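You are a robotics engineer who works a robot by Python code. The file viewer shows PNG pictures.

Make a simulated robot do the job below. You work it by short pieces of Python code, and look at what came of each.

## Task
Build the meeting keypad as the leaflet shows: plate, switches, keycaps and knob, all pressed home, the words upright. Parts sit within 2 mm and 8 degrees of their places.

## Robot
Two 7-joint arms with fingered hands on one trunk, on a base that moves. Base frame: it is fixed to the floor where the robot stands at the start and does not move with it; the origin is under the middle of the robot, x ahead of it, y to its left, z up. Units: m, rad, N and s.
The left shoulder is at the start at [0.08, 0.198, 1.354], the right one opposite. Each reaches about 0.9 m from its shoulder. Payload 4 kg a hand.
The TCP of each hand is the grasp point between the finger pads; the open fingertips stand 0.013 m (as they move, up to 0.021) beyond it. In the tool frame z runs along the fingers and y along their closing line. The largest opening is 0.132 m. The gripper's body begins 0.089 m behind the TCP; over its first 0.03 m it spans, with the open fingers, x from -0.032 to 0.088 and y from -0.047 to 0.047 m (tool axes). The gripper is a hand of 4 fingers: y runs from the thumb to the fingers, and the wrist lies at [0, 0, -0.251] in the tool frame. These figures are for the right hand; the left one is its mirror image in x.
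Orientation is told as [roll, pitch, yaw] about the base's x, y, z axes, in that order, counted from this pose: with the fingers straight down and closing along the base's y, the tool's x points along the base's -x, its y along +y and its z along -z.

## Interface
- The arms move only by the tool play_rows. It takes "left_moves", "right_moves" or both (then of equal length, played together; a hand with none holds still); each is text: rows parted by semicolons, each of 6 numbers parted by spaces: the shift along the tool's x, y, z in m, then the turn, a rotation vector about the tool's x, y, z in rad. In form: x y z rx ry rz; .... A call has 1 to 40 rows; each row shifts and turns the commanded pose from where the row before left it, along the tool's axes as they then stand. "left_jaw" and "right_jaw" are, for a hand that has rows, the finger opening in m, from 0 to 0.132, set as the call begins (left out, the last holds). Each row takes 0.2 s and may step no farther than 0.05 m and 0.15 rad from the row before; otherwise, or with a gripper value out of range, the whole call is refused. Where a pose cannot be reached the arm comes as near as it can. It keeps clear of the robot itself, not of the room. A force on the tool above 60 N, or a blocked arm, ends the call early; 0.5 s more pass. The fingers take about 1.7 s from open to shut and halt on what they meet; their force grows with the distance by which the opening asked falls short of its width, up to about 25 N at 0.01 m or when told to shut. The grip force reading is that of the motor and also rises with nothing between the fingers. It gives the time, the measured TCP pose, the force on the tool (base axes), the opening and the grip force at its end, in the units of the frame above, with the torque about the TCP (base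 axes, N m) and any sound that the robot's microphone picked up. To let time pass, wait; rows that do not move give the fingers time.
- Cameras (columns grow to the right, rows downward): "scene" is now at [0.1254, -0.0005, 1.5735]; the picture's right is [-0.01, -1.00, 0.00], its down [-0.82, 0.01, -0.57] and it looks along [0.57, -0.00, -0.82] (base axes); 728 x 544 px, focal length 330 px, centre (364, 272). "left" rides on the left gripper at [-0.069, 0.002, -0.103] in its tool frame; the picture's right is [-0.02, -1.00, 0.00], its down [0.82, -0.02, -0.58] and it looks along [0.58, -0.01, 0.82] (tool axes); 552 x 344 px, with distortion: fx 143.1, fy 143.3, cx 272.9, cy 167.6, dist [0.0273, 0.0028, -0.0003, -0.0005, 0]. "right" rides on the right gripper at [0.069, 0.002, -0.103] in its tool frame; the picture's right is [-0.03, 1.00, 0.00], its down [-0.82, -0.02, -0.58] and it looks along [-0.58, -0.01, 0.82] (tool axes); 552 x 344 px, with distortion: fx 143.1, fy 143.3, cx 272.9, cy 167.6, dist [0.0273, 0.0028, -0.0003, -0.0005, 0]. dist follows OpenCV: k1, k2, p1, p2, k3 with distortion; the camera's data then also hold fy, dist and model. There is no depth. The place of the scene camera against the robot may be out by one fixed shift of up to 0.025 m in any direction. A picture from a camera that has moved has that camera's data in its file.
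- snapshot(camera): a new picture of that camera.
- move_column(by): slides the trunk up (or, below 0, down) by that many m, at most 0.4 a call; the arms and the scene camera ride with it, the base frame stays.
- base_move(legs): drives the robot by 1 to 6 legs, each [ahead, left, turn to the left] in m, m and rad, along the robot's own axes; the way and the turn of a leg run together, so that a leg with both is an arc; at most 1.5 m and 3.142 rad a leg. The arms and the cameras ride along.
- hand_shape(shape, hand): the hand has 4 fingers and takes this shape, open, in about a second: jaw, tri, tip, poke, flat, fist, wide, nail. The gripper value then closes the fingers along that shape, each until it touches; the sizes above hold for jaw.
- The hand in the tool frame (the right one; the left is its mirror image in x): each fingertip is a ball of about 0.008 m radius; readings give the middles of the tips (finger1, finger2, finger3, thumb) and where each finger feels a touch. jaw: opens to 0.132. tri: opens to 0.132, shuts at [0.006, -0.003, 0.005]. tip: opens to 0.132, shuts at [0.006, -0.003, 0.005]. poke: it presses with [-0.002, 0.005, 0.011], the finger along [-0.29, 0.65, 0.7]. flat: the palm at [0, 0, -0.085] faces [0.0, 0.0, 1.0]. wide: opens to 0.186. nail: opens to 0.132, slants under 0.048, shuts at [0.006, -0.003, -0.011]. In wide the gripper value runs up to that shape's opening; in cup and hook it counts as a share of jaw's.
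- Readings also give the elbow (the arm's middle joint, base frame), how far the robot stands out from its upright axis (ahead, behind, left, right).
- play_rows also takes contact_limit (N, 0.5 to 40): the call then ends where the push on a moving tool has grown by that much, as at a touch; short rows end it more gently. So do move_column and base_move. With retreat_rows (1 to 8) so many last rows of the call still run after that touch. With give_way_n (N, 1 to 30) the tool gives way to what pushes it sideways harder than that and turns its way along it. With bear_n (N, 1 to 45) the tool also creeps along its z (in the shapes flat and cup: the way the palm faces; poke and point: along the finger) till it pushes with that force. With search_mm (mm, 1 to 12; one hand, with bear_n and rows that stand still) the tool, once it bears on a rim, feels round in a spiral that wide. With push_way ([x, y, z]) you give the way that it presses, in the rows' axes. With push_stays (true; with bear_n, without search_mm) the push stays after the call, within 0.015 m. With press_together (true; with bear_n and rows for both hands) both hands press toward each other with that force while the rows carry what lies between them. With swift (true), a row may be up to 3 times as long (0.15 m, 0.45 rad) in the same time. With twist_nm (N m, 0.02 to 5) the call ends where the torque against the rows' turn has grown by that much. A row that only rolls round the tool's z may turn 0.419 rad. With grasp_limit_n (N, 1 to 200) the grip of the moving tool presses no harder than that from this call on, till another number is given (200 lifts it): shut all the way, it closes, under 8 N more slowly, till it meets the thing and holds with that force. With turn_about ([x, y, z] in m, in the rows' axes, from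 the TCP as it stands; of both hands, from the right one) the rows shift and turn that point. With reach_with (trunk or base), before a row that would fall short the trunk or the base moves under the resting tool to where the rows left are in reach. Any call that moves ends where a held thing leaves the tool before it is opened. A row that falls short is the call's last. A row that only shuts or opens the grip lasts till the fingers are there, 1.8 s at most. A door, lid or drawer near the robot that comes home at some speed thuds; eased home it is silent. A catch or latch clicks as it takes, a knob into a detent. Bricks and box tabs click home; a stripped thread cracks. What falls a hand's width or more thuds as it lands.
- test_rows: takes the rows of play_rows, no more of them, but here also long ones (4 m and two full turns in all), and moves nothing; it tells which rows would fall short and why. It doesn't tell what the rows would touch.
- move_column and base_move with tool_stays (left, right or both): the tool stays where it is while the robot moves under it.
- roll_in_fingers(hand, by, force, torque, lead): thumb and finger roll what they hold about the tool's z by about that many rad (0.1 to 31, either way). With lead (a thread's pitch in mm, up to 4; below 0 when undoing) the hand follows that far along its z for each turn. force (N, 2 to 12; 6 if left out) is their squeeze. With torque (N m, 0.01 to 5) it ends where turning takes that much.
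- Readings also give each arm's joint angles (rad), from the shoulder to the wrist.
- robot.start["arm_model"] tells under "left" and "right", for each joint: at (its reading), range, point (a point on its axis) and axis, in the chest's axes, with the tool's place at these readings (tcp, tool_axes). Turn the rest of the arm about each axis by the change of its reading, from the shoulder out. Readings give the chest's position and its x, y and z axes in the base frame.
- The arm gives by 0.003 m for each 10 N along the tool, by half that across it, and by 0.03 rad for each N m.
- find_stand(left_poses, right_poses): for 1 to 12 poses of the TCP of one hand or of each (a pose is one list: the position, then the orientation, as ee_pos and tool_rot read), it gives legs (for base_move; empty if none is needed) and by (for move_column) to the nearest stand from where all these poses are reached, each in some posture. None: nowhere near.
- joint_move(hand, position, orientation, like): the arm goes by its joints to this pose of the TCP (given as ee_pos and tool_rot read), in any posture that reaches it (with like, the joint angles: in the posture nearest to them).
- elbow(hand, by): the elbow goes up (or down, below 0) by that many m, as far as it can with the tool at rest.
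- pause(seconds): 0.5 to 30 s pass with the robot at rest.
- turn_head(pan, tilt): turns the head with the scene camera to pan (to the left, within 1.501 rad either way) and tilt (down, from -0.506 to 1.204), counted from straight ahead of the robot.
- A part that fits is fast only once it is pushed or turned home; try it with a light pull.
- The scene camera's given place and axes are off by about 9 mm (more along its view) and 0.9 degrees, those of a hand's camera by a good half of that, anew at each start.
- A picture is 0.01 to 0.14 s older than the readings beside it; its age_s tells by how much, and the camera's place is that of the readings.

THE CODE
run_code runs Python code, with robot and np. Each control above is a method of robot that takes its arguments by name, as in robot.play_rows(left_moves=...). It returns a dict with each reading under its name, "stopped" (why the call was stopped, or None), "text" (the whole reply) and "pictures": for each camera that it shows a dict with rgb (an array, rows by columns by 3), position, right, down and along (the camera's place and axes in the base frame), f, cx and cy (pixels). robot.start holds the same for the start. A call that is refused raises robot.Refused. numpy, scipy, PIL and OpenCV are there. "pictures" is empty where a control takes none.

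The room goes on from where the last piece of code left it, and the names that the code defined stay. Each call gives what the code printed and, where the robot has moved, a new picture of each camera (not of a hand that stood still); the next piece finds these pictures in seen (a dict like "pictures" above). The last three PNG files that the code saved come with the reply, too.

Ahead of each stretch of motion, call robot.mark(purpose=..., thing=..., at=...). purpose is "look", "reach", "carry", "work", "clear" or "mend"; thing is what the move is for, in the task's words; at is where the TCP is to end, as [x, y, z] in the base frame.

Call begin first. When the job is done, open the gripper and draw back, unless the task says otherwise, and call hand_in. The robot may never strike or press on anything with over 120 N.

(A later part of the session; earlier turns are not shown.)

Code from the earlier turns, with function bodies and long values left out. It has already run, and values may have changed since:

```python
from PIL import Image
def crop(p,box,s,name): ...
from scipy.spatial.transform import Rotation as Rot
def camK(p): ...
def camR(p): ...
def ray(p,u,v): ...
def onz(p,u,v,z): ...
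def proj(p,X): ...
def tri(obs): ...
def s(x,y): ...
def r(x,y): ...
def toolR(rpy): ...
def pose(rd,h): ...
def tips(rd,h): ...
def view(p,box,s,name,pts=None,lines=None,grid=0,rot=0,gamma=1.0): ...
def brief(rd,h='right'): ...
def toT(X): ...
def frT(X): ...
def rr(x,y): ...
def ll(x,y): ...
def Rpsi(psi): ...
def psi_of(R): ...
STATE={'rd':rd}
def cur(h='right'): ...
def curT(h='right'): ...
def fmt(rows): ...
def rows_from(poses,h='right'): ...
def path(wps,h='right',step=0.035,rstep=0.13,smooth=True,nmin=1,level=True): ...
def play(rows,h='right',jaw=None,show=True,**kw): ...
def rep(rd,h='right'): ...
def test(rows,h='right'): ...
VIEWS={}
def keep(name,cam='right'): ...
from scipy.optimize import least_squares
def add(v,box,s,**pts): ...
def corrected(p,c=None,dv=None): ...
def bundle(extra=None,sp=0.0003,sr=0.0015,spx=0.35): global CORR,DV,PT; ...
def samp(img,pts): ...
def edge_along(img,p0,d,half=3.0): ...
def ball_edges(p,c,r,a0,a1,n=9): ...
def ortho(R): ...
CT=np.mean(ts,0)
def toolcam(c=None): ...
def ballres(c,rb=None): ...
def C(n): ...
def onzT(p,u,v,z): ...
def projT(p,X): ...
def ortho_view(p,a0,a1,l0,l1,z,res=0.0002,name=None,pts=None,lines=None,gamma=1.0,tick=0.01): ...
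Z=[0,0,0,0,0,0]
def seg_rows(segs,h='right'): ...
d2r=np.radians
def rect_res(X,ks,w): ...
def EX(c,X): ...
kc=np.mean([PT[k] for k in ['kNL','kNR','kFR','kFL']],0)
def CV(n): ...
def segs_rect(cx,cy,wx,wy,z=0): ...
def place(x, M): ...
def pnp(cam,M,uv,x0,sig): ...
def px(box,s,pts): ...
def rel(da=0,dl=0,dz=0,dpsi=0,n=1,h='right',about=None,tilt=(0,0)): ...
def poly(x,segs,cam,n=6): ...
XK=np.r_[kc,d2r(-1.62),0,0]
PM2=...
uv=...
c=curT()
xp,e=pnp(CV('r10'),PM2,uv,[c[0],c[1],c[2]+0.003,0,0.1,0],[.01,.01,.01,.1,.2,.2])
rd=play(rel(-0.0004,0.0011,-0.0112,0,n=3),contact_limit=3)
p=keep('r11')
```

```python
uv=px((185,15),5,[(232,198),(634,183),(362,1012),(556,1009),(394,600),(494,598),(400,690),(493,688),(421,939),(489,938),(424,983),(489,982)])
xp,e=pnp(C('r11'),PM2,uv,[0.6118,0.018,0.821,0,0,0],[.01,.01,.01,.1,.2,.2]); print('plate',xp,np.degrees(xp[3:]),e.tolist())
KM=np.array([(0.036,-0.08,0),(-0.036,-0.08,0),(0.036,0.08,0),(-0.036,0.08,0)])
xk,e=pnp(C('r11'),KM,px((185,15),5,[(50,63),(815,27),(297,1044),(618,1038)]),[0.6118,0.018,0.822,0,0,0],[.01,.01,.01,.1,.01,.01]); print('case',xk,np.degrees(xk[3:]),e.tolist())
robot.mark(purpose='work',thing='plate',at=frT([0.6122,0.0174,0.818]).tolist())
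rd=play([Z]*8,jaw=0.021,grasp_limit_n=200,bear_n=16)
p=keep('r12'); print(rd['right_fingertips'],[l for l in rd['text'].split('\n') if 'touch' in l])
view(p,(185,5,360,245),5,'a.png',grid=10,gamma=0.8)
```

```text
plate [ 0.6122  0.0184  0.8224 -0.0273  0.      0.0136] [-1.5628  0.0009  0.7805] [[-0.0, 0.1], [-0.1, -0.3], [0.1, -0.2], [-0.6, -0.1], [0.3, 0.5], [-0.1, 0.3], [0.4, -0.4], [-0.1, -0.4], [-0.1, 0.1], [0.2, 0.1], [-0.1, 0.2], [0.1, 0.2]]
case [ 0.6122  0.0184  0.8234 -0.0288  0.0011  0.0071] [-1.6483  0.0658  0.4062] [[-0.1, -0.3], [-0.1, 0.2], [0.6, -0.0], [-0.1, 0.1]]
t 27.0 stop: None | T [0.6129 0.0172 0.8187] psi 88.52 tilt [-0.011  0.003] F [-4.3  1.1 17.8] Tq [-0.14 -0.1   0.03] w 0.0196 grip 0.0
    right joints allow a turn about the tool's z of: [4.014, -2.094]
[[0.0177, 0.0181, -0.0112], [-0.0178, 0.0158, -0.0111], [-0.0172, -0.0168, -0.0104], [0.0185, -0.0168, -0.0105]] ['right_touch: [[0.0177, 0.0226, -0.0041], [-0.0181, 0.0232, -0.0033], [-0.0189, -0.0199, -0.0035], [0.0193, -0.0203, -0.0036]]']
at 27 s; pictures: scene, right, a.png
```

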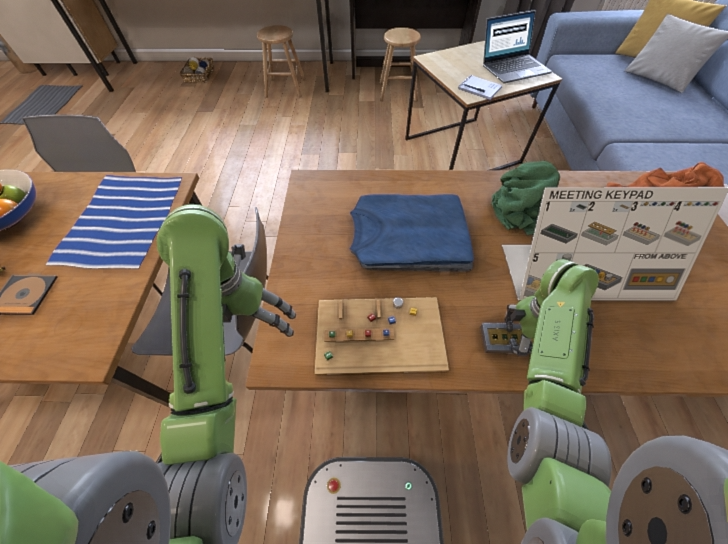

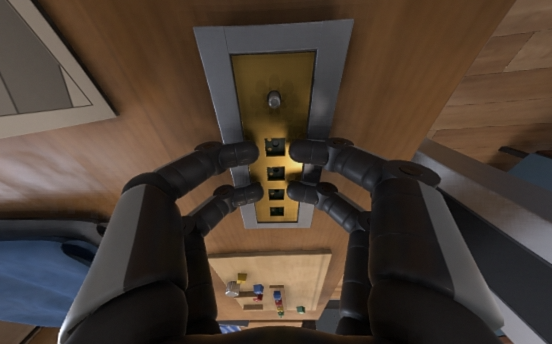

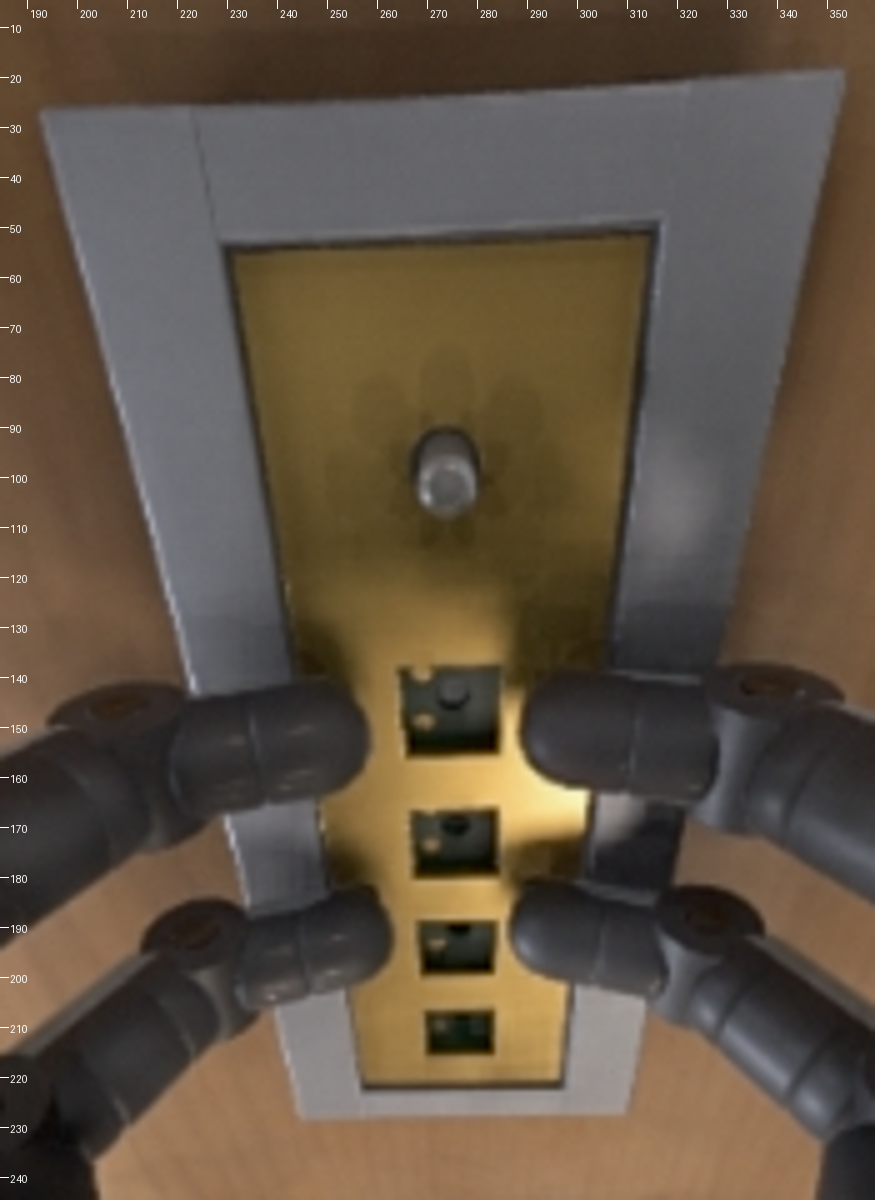

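```python
import matplotlib; matplotlib.use('Agg')
import matplotlib.pyplot as plt
fig,ax=plt.subplots(3,1,figsize=(12,10))
for i,(n_,ls) in enumerate([('r6',(-0.02,0.07)),('r3',(-0.02,0.07)),('r8',(-0.03,0.02))]):
    cam=CV(n_); ys=np.arange(0.008,0.028,0.0001); acc=[]
    for l in np.linspace(ls[0],ls[1],40)-0.018:
        X=place(np.r_[0.6117,0.0183,0.8223,d2r(-1.62),0,0],np.c_[ys,np.full_like(ys,l),np.zeros_like(ys)])
        acc.append(samp(cam['rgb'],projT(cam,X)))
    m=np.mean(acc,0)
    for c_,col in enumerate('rgb'): ax[i].plot(ys*1000,m[:,c_],col)
    cp=toT(cam['position']); ax[i].set_title('%s cam da %.3f dz %.3f'%(n_,0.6117-cp[0],cp[2]-0.8223)); ax[i].grid(); ax[i].set_xticks(range(8,29))
plt.tight_layout(); plt.savefig('a.png')
uv=px((185,5),5,[(233,252),(650,236),(363,1082),(563,1080),(400,668),(501,666),(406,758),(500,755),(425,1012),(495,1011),(427,1055),(494,1054)])
xp,e=pnp(C('r12'),PM2,uv,[0.6118,0.018,0.821,0,0,0],[.01,.01,.01,.1,.2,.2]); print('plate',xp,np.degrees(xp[3:]),e.tolist())
xk,e=pnp(C('r12'),KM,px((185,5),5,[(39,109),(845,68),(299,1119),(628,1114)]),[0.6118,0.018,0.822,0,0,0],[.01,.01,.01,.1,.01,.01]); print('case',xk,np.degrees(xk[3:]),e.tolist())
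```

```text
Traceback (most recent call last):
  File "code29", line 2, in <module>
    import matplotlib; matplotlib.use('Agg')
    ^^^^^^^^^^^^^^^^^
ModuleNotFoundError: No module named 'matplotlib'
at 27 s; pictures: none, as the robot has not moved
```

```python
for i,(n_,ls) in enumerate([('r6',(-0.02,0.07)),('r3',(-0.02,0.07)),('r8',(-0.03,0.02))]):
    cam=CV(n_); ys=np.arange(0.010,0.0245,0.0005); acc=[]
    for l in np.linspace(ls[0],ls[1],40)-0.018:
        X=place(np.r_[0.6117,0.0183,0.8223,d2r(-1.62),0,0],np.c_[ys,np.full_like(ys,l),np.zeros_like(ys)])
        acc.append(samp(cam['rgb'],projT(cam,X)))
    m=np.mean(acc,0); cp=toT(cam['position'])
    print(n_,'cam da %.3f dz %.3f'%(0.6117-cp[0],cp[2]-0.8223)); print(' '.join('%.1f:%d/%d'%(y*1000,v[0],v[1]) for y,v in zip(ys,m)))
uv=px((185,5),5,[(233,252),(650,236),(363,1082),(563,1080),(400,668),(501,666),(406,758),(500,755),(425,1012),(495,1011),(427,1055),(494,1054)])
xp,e=pnp(C('r12'),PM2,uv,[0.6118,0.018,0.821,0,0,0],[.01,.01,.01,.1,.2,.2]); print('plate',xp,np.degrees(xp[3:]),e.tolist())
xk,e=pnp(C('r12'),KM,px((185,5),5,[(39,109),(845,68),(299,1119),(628,1114)]),[0.6118,0.018,0.822,0,0,0],[.01,.01,.01,.1,.01,.01]); print('case',xk,np.degrees(xk[3:]),e.tolist())
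view(VIEWS['r8'],(110,15,200,120),10,'a.png',gamma=0.55)
```

```text
r6 cam da 0.041 dz 0.078
10.0:44/58 10.5:43/56 11.0:42/54 11.5:42/53 12.0:44/53 12.5:47/54 13.0:52/57 13.5:57/61 14.0:61/64 14.5:63/66 15.0:64/66 15.5:63/65 16.0:61/62 16.5:58/59 17.0:55/55 17.5:51/51 18.0:48/48 18.5:46/46 19.0:46/46 19.5:48/48 20.0:53/53 20.5:60/59 21.0:68/67 21.5:76/75 22.0:82/81 22.5:87/86 23.0:89/88 23.5:89/88 24.0:89/88
r3 cam da 0.036 dz 0.147
10.0:36/56 10.5:36/55 11.0:35/54 11.5:35/53 12.0:35/51 12.5:36/51 13.0:37/51 13.5:40/52 14.0:44/54 14.5:49/58 15.0:55/62 15.5:61/67 16.0:66/71 16.5:69/74 17.0:71/74 17.5:70/73 18.0:68/70 18.5:64/65 19.0:60/61 19.5:57/58 20.0:57/58 20.5:60/61 21.0:66/66 21.5:74/74 22.0:81/81 22.5:88/88 23.0:92/92 23.5:94/94 24.0:95/95
r8 cam da 0.073 dz 0.140
10.0:18/34 10.5:17/33 11.0:16/32 11.5:16/31 12.0:16/29 12.5:14/25 13.0:13/22 13.5:16/23 14.0:26/31 14.5:37/40 15.0:43/45 15.5:42/44 16.0:39/40 16.5:35/37 17.0:32/33 17.5:29/30 18.0:26/27 18.5:23/25 19.0:23/24 19.5:23/25 20.0:25/27 20.5:31/33 21.0:45/46 21.5:63/64 22.0:80/81 22.5:89/90 23.0:91/92 23.5:90/91 24.0:89/90
plate [ 0.6123  0.0185  0.8215 -0.0284  0.0006  0.0059] [-1.6265  0.035   0.3373] [[-0.2, 0.2], [0.1, -0.1], [0.2, 0.1], [-0.6, 0.1], [0.1, 0.2], [0.1, 0.1], [0.1, -0.4], [-0.0, -0.2], [-0.2, -0.2], [0.1, -0.2], [0.1, 0.1], [0.2, 0.2]]
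case [ 0.6122  0.0184  0.823  -0.0275  0.0047  0.0027] [-1.5728  0.2687  0.1557] [[-0.1, -0.2], [-0.0, 0.2], [0.3, -0.1], [0.0, 0.1]]
at 27 s; pictures: a.png
```

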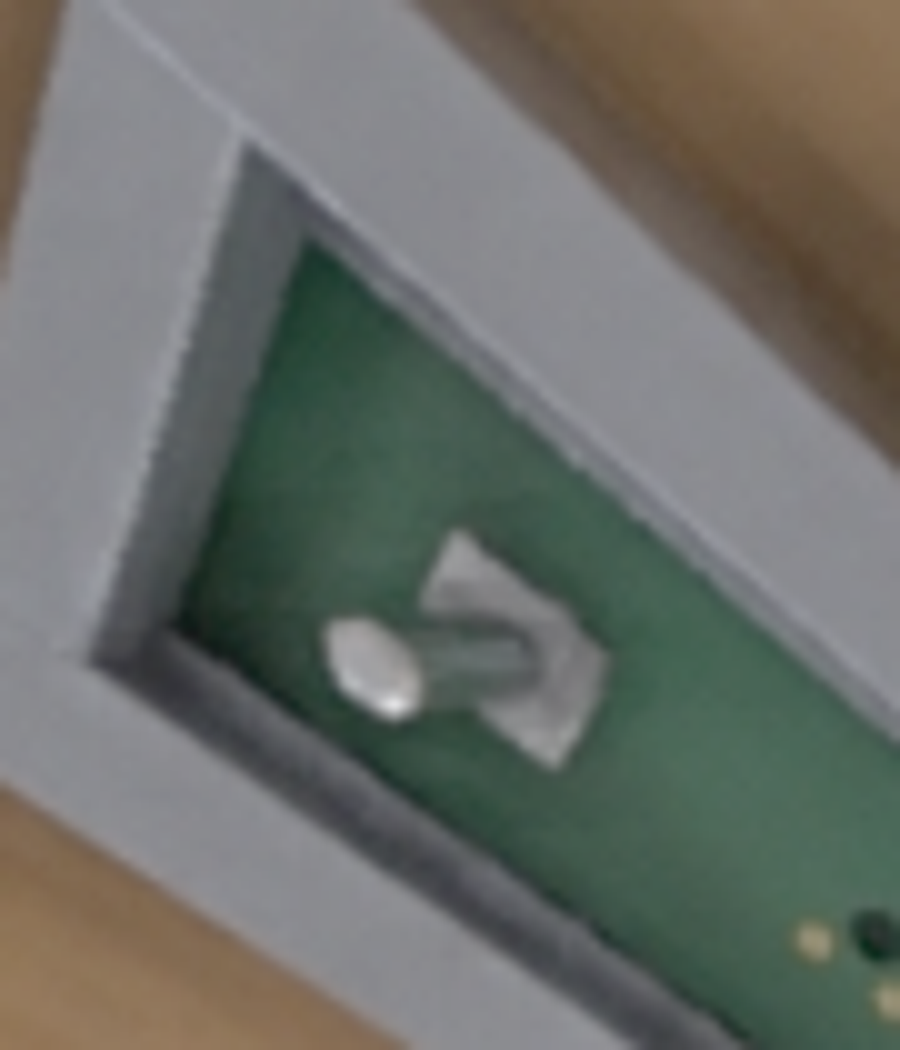

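```python
def touch(rd): return [l for l in rd['text'].split('\n') if 'right_touch' in l]
print('leaflet corner',onzT(C('r11'),133,112,0.80))
rd=play(path([(0.6122,0.0184,0.846,d2r(88.4))],step=0.015))
rd=robot.hand_shape(shape='tip',hand='right'); STATE['rd']=rd; print(rd['right_fingertips'],rd['right_width'])
keep('r13')
rd=play(path([(0.6120,0.0184,0.841,d2r(88.4))],step=0.001,smooth=False),jaw=0.012)
p=keep('r14'); print(rd['right_fingertips'])
view(p,(185,5,360,245),5,'a.png',grid=10,gamma=0.8)
```

```text
leaflet corner [ 0.7201 -0.0218  0.8   ]
t 27.9 stop: None | T [0.6121 0.0198 0.8362] psi 88.41 tilt [ 0.003 -0.003] F [ 0.5 -0.2 -0.1] Tq [-0.01  0.01 -0.01] w 0.0241 grip 0.0
    right joints allow a turn about the tool's z of: [4.189, -1.92]
[[0.0183, 0.0721, 0.0066], [-0.018, 0.0733, 0.0047], [-0.0183, -0.0732, 0.0065], [0.0179, -0.0726, 0.0062]] 0.1248
t 30.4 stop: None | T [0.6122 0.0191 0.8421] psi 88.41 tilt [ 0.004 -0.003] F [-0.6 -0.2  0. ] Tq [-0.01  0.01  0.  ] w 0.0533 grip 0.1
    right joints allow a turn about the tool's z of: [4.189, -1.92]
[[0.0173, 0.0292, 0.0054], [-0.0184, 0.029, 0.0053], [-0.0185, -0.0322, 0.0067], [0.0189, -0.0394, 0.0063]]
at 31 s; pictures: scene, right, a.png
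```

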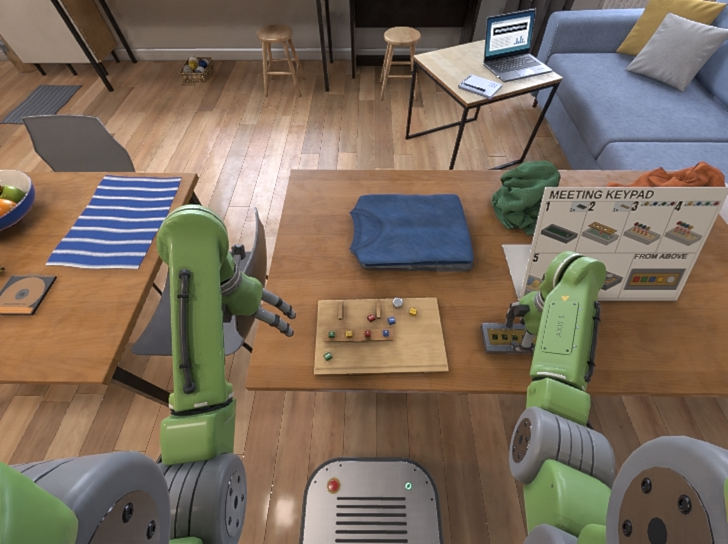

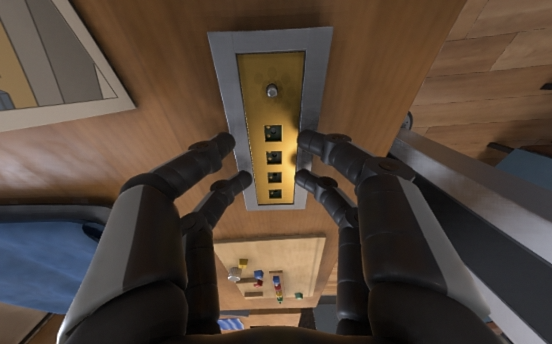

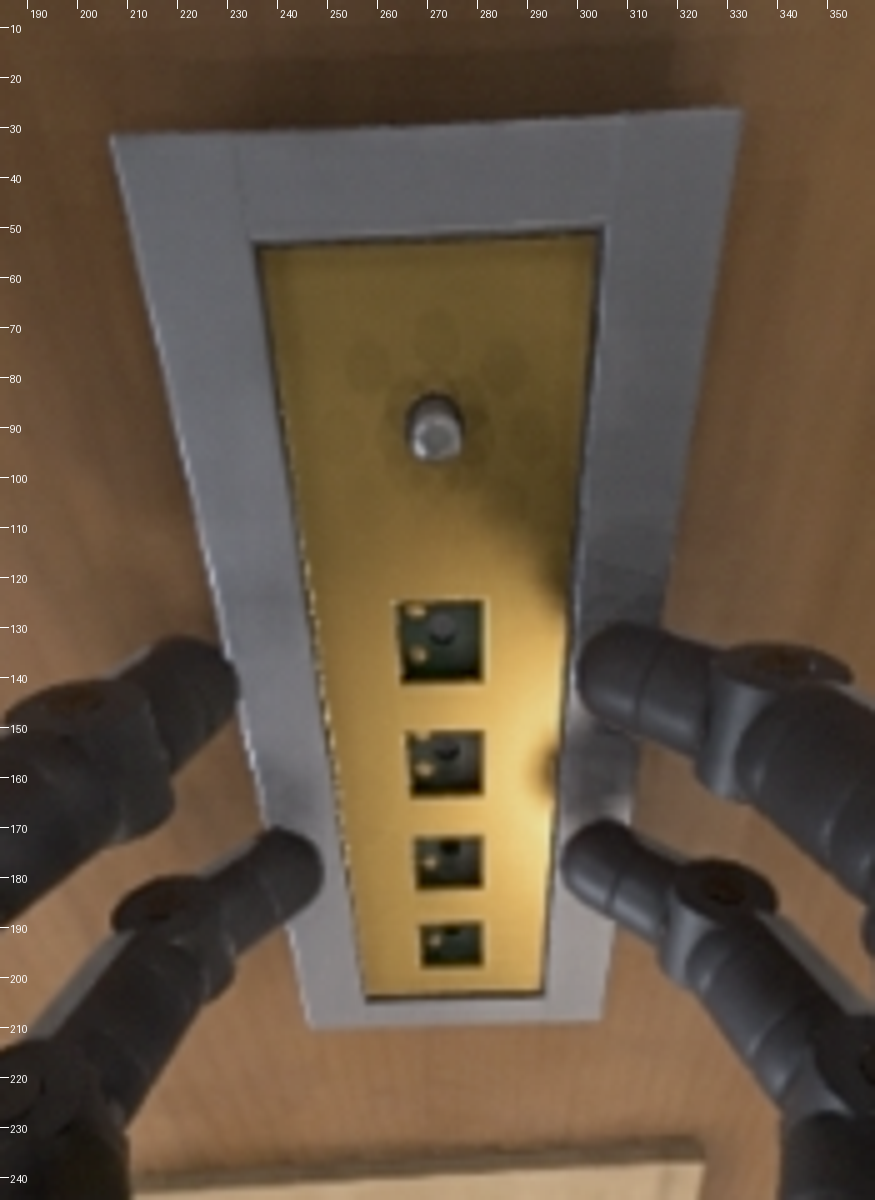

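```python
rd=play([Z]*2,jaw=0.012); print(rd['right_fingertips'])
keep('r15')
if rd['right_width']<0.016:
    rd=play([Z]*8,bear_n=18); print(rd['right_fingertips'],touch(rd))
p=keep('r16')
view(VIEWS['r15'],(185,5,360,245),4,'b.png',grid=10,gamma=0.8)
view(p,(185,5,360,245),5,'a.png',grid=10,gamma=0.8)
```

```text
t 31.6 stop: None | T [0.6121 0.0192 0.842 ] psi 88.47 tilt [ 0.008 -0.004] F [-0.  -0.2 -0.3] Tq [-0.01  0.02  0.01] w 0.0112 grip 0.1
    right joints allow a turn about the tool's z of: [4.189, -1.92]
[[0.0179, 0.0125, 0.0053], [-0.0179, 0.0114, 0.0051], [-0.0176, -0.0136, 0.0059], [0.0184, -0.0136, 0.005]]
t 33.6 stop: None | T [0.6139 0.0184 0.8354] psi 88.24 tilt [0.001 0.001] F [-4.1 -0.8 19.1] Tq [-0.05  0.1   0.  ] w 0.0127 grip 0.1
    right joints allow a turn about the tool's z of: [4.189, -2.094]
[[0.0185, 0.0137, 0.005], [-0.0176, 0.0141, 0.005], [-0.0176, -0.0136, 0.0059], [0.0184, -0.0136, 0.005]] ['right_touch: [[0.0178, 0.0125, 0.0143], [-0.0194, 0.0125, 0.0138], [-0.0179, -0.0116, 0.0135], [0.0176, -0.0156, 0.0142]]']
at 34 s; pictures: scene, right, b.png, a.png
```

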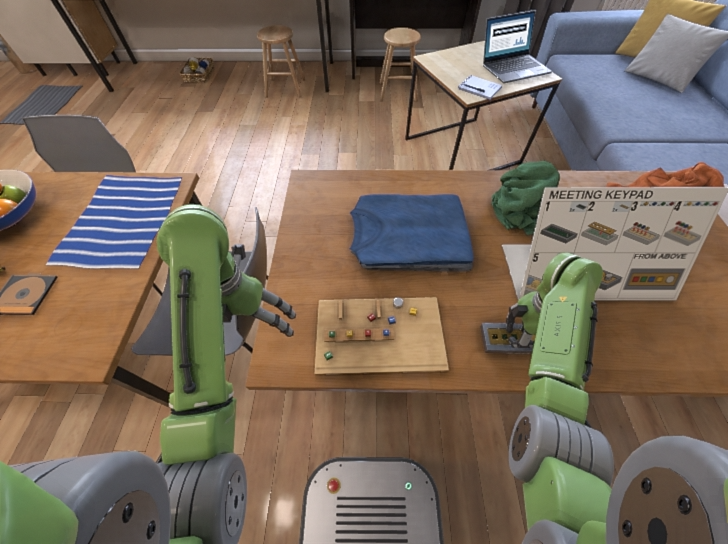

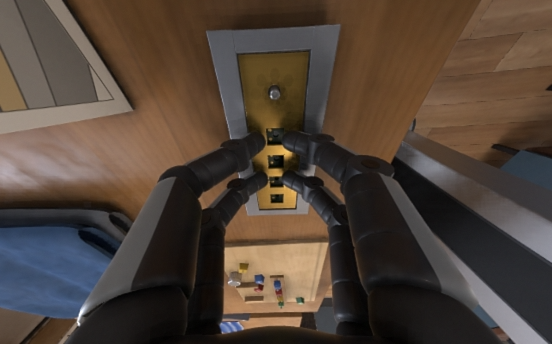

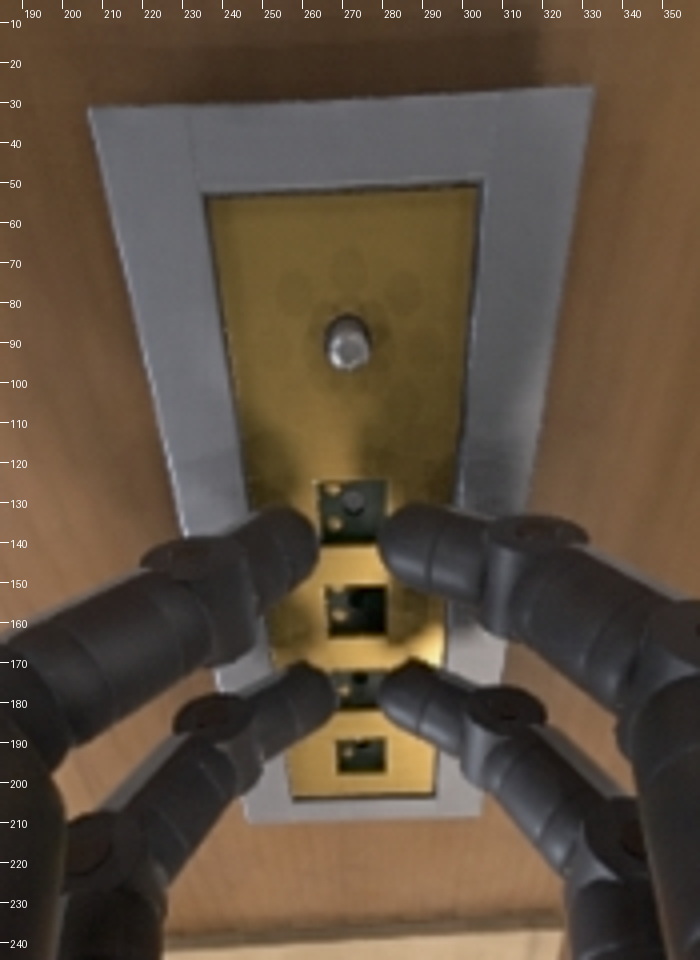

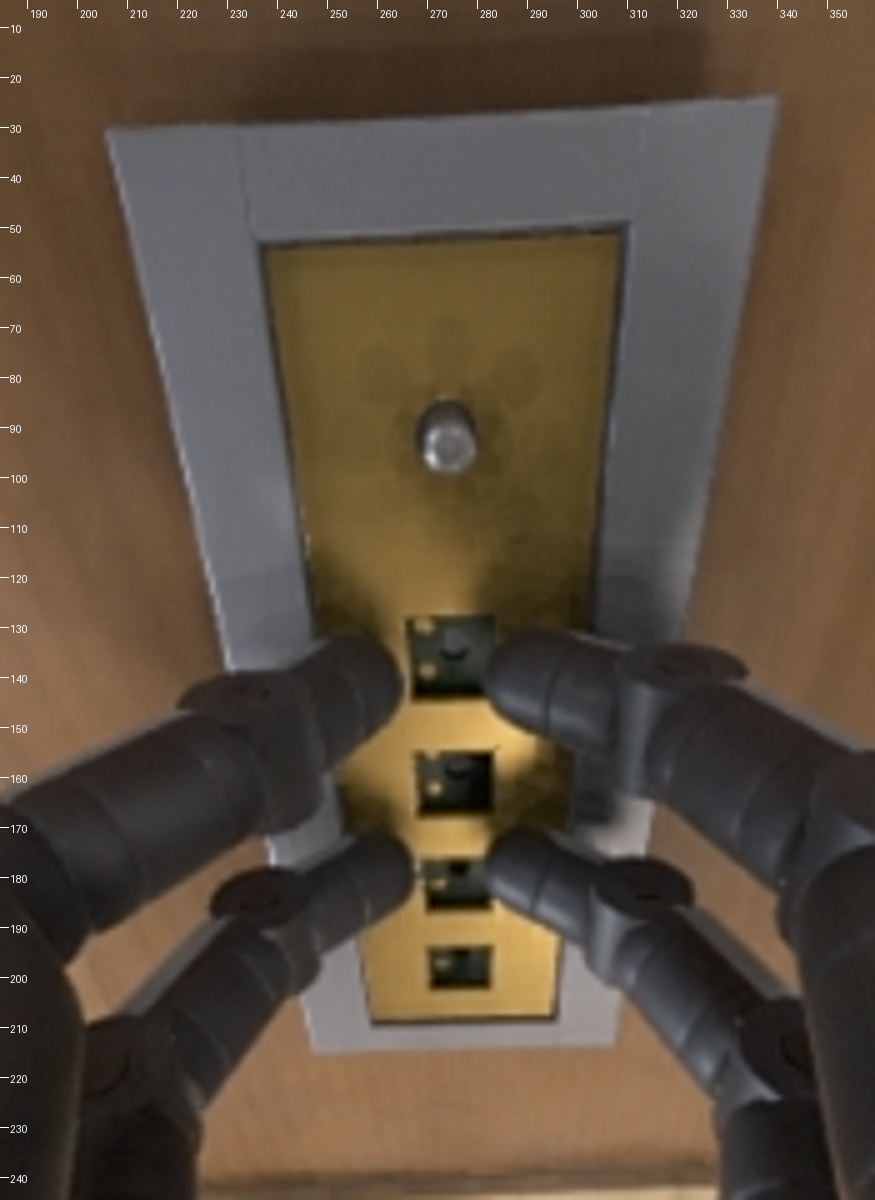

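```python
KZ=1900.
def unload(h='right'):
    """after a press the commanded pose lies below the measured one: plan from there"""
    rd=dict(STATE['rd']); F=rd[h+'_force'][2]
    if F>2: rd[h+'_ee_pos']=np.array(rd[h+'_ee_pos'])-[0,0,F/KZ]; STATE['rd']=rd
unload()
rows=path([(0.6125,0.020,0.862,d2r(88.4)),(0.614,0.08,0.882,d2r(89)),(0.620,0.44,0.882,d2r(91.5)),(0.6205,0.501,0.86,d2r(91.9))],step=0.04)
lrows=path([(0.555,0.70,1.008,0)],h='left',step=0.015)
lrows+= [np.zeros(6)]*(len(rows)-len(lrows))
print(len(rows))
t=robot.test_rows(right_moves=fmt(rows),left_moves=fmt(lrows)); print(t['text'])
if 'every row is in reach' in t['text']:
    robot.mark(purpose='reach',thing='green switch',at=frT([0.6205,0.501,0.826]).tolist())
    rd=robot.play_rows(right_moves=fmt(rows),left_moves=fmt(lrows),right_jaw=0.030); STATE['rd']=rd; rep(rd); rep(rd,'left'); print(rd['right_joint angles'])
    p=keep('g1')
    view(p,(130,0,430,230),4,'a.png',grid=10,gamma=0.8)
```

```text
15
left hand would fall short: row 1, 2, 3, 4, 5, 6, 7 (row 1: the arm would meet the robot's body; short by 0.005 m and 0.0 rad; another posture of the arm reaches the last pose; with reach_with the robot looks for a place from which the rows are in reach)
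left fingertips at the last pose, as now bent (base frame): [[0.765, 0.585, 1.003], [0.731, 0.595, 1.003], [0.69, 0.453, 1.003], [0.724, 0.443, 1.003]]
right fingertips at the last pose, as now bent (base frame): [[0.715, 0.297, 0.856], [0.724, 0.332, 0.856], [0.75, 0.325, 0.856], [0.743, 0.29, 0.856]]
at 34 s; pictures: scene
```

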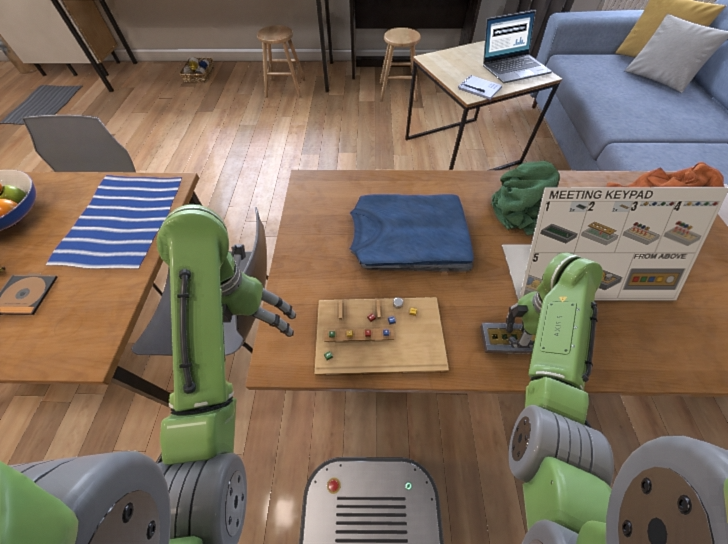

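```python
for w in [[(0.62,0.63,1.0,0),(0.62,0.72,0.99,0)],[(0.63,0.72,0.99,0)],[(0.60,0.72,0.96,0)]]:
    lrows=path(w,h='left',step=0.018); t=robot.test_rows(left_moves=fmt(lrows)); print(w,len(lrows),t['text'].split('\n')[0])
```

```text
[(0.62, 0.63, 1.0, 0), (0.62, 0.72, 0.99, 0)] 10 every row is in reach
[(0.63, 0.72, 0.99, 0)] 9 left hand would fall short: row 1, 2, 3, 4, 5, 6, 7, 8, 9 (row 1: the arm would meet the robot's body; short by 0.004 m and 0.0 rad; another posture of the arm reaches the last pose; with reach_with the robot looks for a place from which the rows are in reach)
[(0.6, 0.72, 0.96, 0)] 8 left hand would fall short: row 1, 2, 3, 4, 5, 6, 7, 8 (row 1: the arm would meet the robot's body; short by 0.006 m and 0.0 rad; another posture of the arm reaches the last pose; with reach_with the robot looks for a place from which the rows are in reach)
at 34 s; pictures: scene
```

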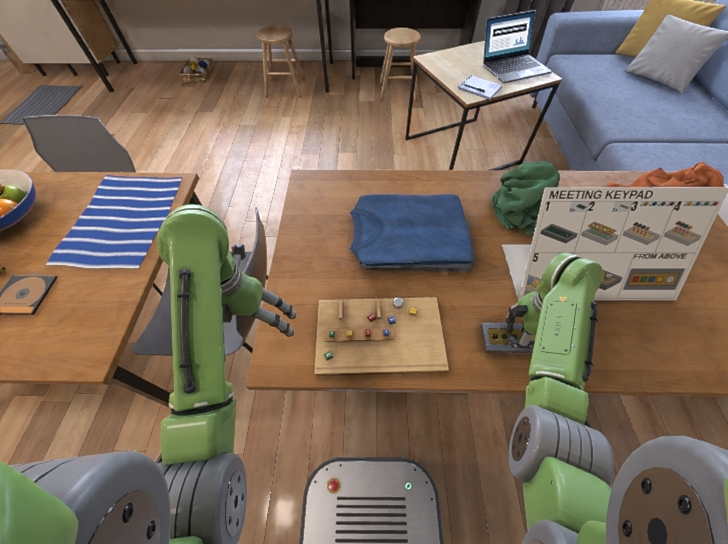

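```python
lrows=path([(0.62,0.63,1.0,0),(0.62,0.72,0.99,0)],h='left',step=0.018); lrows+=[np.zeros(6)]*(len(rows)-len(lrows))
t=robot.test_rows(right_moves=fmt(rows),left_moves=fmt(lrows)); print(t['text'].split('\n')[0])
if 'every row is in reach' in t['text']:
    robot.mark(purpose='reach',thing='green switch',at=frT([0.6205,0.501,0.826]).tolist())
    rd=robot.play_rows(right_moves=fmt(rows),left_moves=fmt(lrows),right_jaw=0.030); STATE['rd']=rd; rep(rd); rep(rd,'left'); print(rd['right_joint angles'])
    p=keep('g1')
    view(p,(130,0,430,230),4,'a.png',grid=10,gamma=0.8)
```

```text
every row is in reach
t 37.8 stop: None | T [0.6206 0.5019 0.8621] psi 92.13 tilt [ 0.004 -0.003] F [ 0.2 -0.2 -0.1] Tq [ 0.01  0.   -0.02] w 0.0304 grip 0.0
    left joints allow a turn about the tool's z of: [5.411, -0.873]
    right joints allow a turn about the tool's z of: [3.142, -3.142]
t 37.8 stop: None | T [0.6227 0.7187 0.9893] psi -0.29 tilt [0. 0.] F [-0.2  0.  -0.5] Tq [-0.   -0.03 -0.02] w 0.1318 grip 0.0
    left joints allow a turn about the tool's z of: [5.411, -0.873]
    right joints allow a turn about the tool's z of: [3.142, -3.142]
[-0.717, 0.183, 0.682, 0.819, 2.445, 2.075, -0.024]
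at 38 s; pictures: scene, right, left, a.png
```

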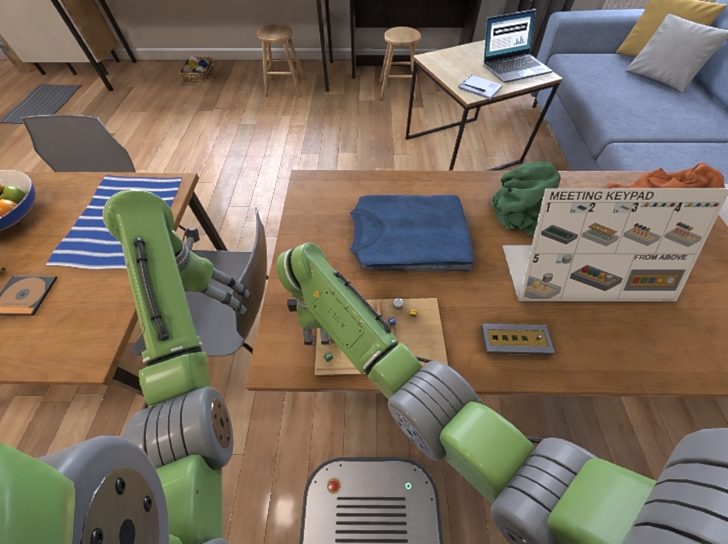

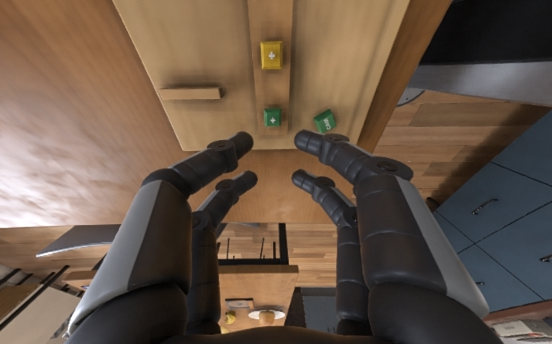

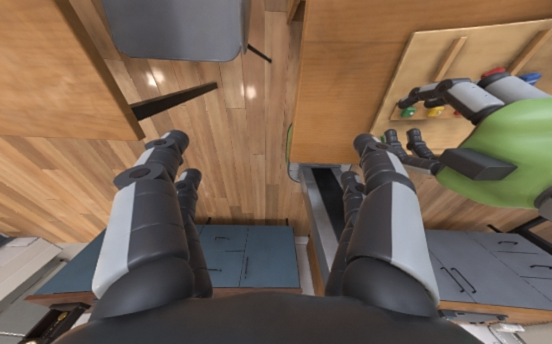

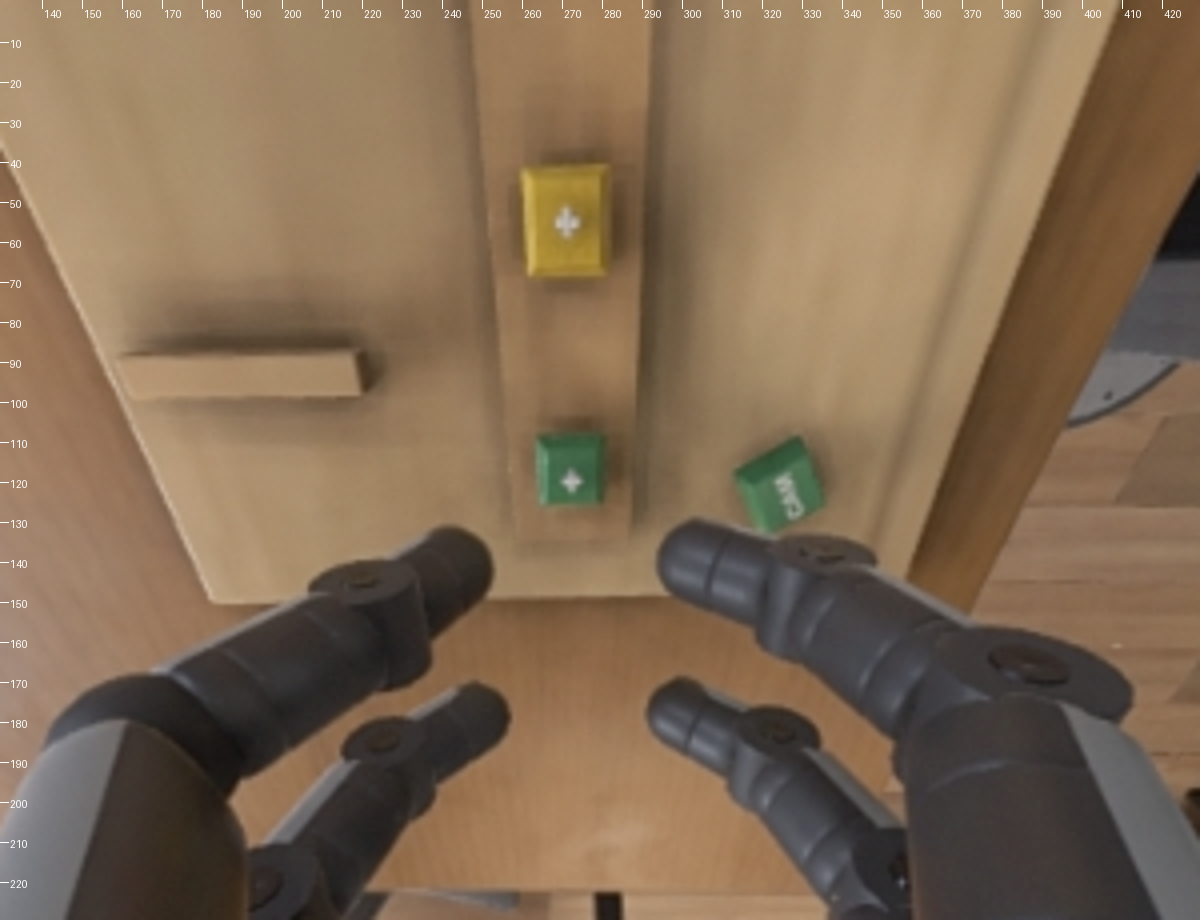

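```python
a=view(VIEWS['r5'],(355,20,440,95),9,None,grid=10,gamma=0.7); b=view(VIEWS['r7'],(330,30,390,90),11,None,grid=10,gamma=0.7)
def side(ims,name):
    W=sum(i.width for i in ims);Hh=max(i.height for i in ims);o=Image.new('RGB',(W,Hh));x=0
    for i in ims: o.paste(i,(x,0));x+=i.width
    o.save(name)
a.save('a.png'); b.save('b.png')
view(VIEWS['g1'],(245,30,300,140),10,'c.png',grid=10,gamma=0.8)
for n_ in ['r5','r7','g1']: print(n_,toT(C(n_)['position']))
```

```text
r5 [0.5689 0.3374 0.8995]
r7 [0.5724 0.3371 0.931 ]
g1 [0.6231 0.4375 0.9562]
at 38 s; pictures: a.png, b.png, c.png
```

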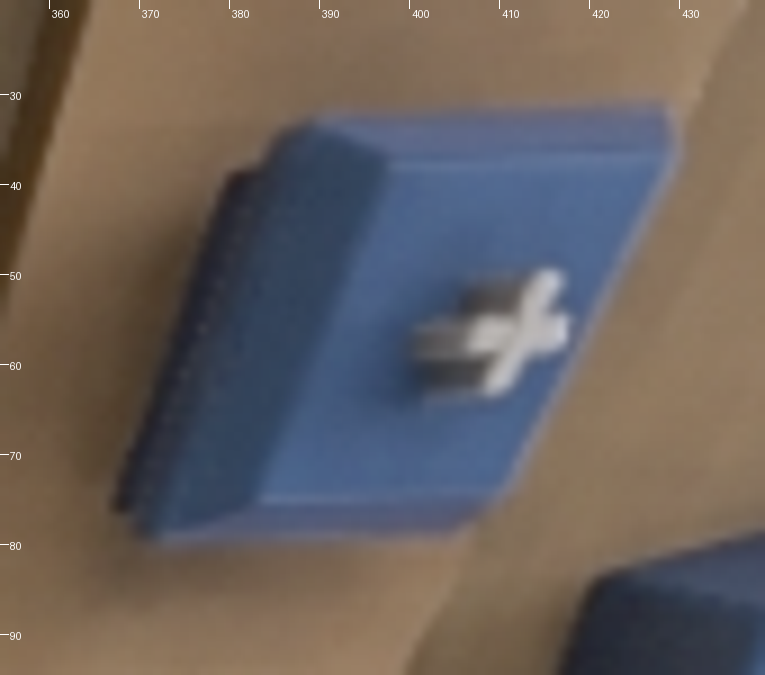

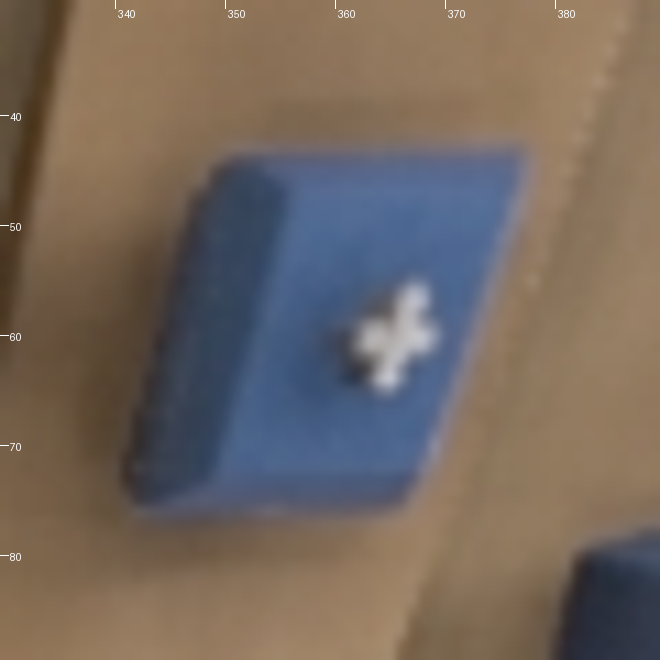

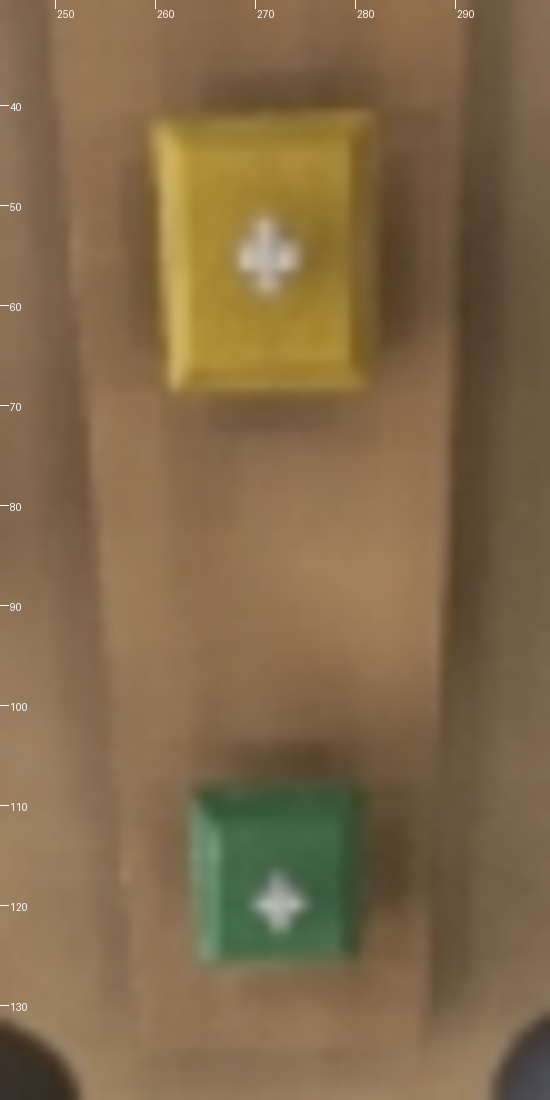

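```python
def swpt(q,k):
    wl,wf,wt,z0,z1,z2,z3,z4=q
    lev,sa,sl=k
    w,z={'low':(wl,z0),'fb':(wf,z1),'ft':(wf,z2),'top':(wt,z3),'stem':(0,z4),'sb':(0,z3)}[lev]
    return (sa*w,sl*w,z)
SO=[('r5',0,(355,20),9,{('low',-1,1):(232,175),('low',-1,-1):(112,512),('fb',-1,1):(280,135),('ft',-1,1):(312,116),('fb',-1,-1):(132,535),('ft',-1,-1):(157,545),('ft',1,1):(668,100),('ft',1,-1):(462,532),('top',-1,1):(390,160),('top',-1,-1):(258,503),('top',1,1):(683,148),('top',1,-1):(508,492),('stem',0,0):(523,333),('sb',0,0):(455,345)}),
('r7',0,(330,30),11,{('ft',-1,1):(228,153),('ft',1,1):(530,146),('ft',-1,-1):(140,515),('ft',1,-1):(405,510),('top',-1,1):(290,187),('top',-1,-1):(213,480),('stem',0,0):(398,337)}),
('r3',0,(305,20),8,{('stem',0,0):(271,220),('ft',1,1):(350,112),('ft',-1,1):(178,119),('ft',-1,-1):(146,333),('top',-1,-1):(187,303)}),
('r2',0,(225,45),7,{('stem',0,0):(882,441)}),
('r2',1,(0,0),2.5,{('stem',0,0):(1083,81)}),
('g1',1,(245,30),10,{('ft',1,-1):(152,120),('ft',-1,-1):(376,108),('ft',-1,1):(373,388),('ft',1,1):(168,392),('top',1,-1):(188,146),('top',-1,-1):(353,141),('top',-1,1):(350,369),('top',1,1):(192,372),('stem',0,0):(267,257)}),
('g1',2,(245,30),10,{('ft',1,-1):(189,792),('ft',-1,-1):(369,785),('ft',-1,1):(363,960),('ft',1,1):(198,965),('top',1,-1):(217,826),('top',-1,-1):(345,822),('stem',0,0):(279,903)})]
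def f(x):
    q=x[:8]; r_=[]
    for v,i,box,s,d in SO:
        X=place(np.r_[x[8+3*i:10+3*i],0,x[10+3*i],0,0],np.array([swpt(q,k) for k in d]))
        r_.append((projT(CV(v),X)-px(box,s,d.values())).ravel()/0.4)
    r_.append([(q[0]-0.0069)/0.0002]); return np.concatenate(r_)
s_=least_squares(f,[0.0069,0.0078,0.006,0.811,0.816,0.817,0.823,0.827,0.625,0.3405,0.03,0.622,0.435,0.03,0.62,0.483,0.03],x_scale=1e-3)
print(s_.x[:8],'\n',s_.x[8:].reshape(3,3),np.degrees(s_.x[10::3]),'rms',np.sqrt(np.mean(s_.fun**2))*0.4,np.sqrt(np.diag(np.linalg.inv(s_.jac.T@s_.jac)))[:8])
print('TCP',curT(),'cam-based',toT(VIEWS['g1']['position']-cur()[1]@CT), STATE['rd']['right_fingertips'])
```

```text
[0.0072 0.0082 0.0062 0.8083 0.8129 0.8154 0.8195 0.8237] 
 [[0.6275 0.3407 0.0308]
 [0.6227 0.433  0.0253]
 [0.6217 0.4791 0.0212]] [1.766  1.4516 1.2149] rms 0.6449488607489464 [0.0001 0.     0.     0.0004 0.0003 0.0003 0.0003 0.0003]
TCP [0.6206 0.5019 0.8621 1.608 ] cam-based [0.6212 0.5023 0.8615] [[0.018, 0.0233, 0.0048], [-0.0177, 0.0227, 0.005], [-0.0182, -0.0232, 0.0062], [0.0175, -0.022, 0.0051]]
at 38 s; pictures: none, as the robot has not moved
```

```python
import time
def f2(x): return np.r_[f(x),(x[3]-0.811)/0.00005]
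s_=least_squares(f2,s_.x,x_scale=1e-3); print(s_.x[:8],'\n',s_.x[8:].reshape(3,3),np.degrees(s_.x[10::3]))
XF=0.018
def tcp_for(a,l,psi,xoff=XF,yoff=0):
    o=toT(Rpsi(psi)@np.array([xoff,yoff,0])); return a-o[0],l-o[1]
sw=s_.x[14:16]; psi=d2r(91.6)
ta,tl=tcp_for(*sw,psi); print(ta,tl)
rd=play(path([(ta,tl,0.845,psi),(ta,tl,0.8268,psi)],step=0.015),jaw=0.026)
p=keep('g2'); print(rd['right_fingertips'])
view(p,(225,105,325,185),10,'a.png',grid=10,gamma=0.8)
print('cam-based',toT(p['position']-cur()[1]@CT))
```

```text
[0.0072 0.008  0.0061 0.811  0.8143 0.8168 0.8209 0.8249] 
 [[0.6266 0.3407 0.0329]
 [0.6227 0.433  0.0254]
 [0.6217 0.4786 0.0212]] [1.8854 1.4532 1.2151]
0.6211937737616646 0.4966164582117162
t 38.8 stop: None | T [0.6203 0.4958 0.825 ] psi 91.10 tilt [0.    0.001] F [-0.1 -1.2  0.4] Tq [0.01 0.   0.02] w 0.0254 grip 0.1
    right joints allow a turn about the tool's z of: [2.967, -3.142]
[[0.0175, 0.02, 0.0061], [-0.0183, 0.0219, 0.0048], [-0.0173, -0.0195, 0.0047], [0.0172, -0.0213, 0.0053]]
cam-based [0.6211 0.4963 0.8252]
at 39 s; pictures: scene, right, a.png
```

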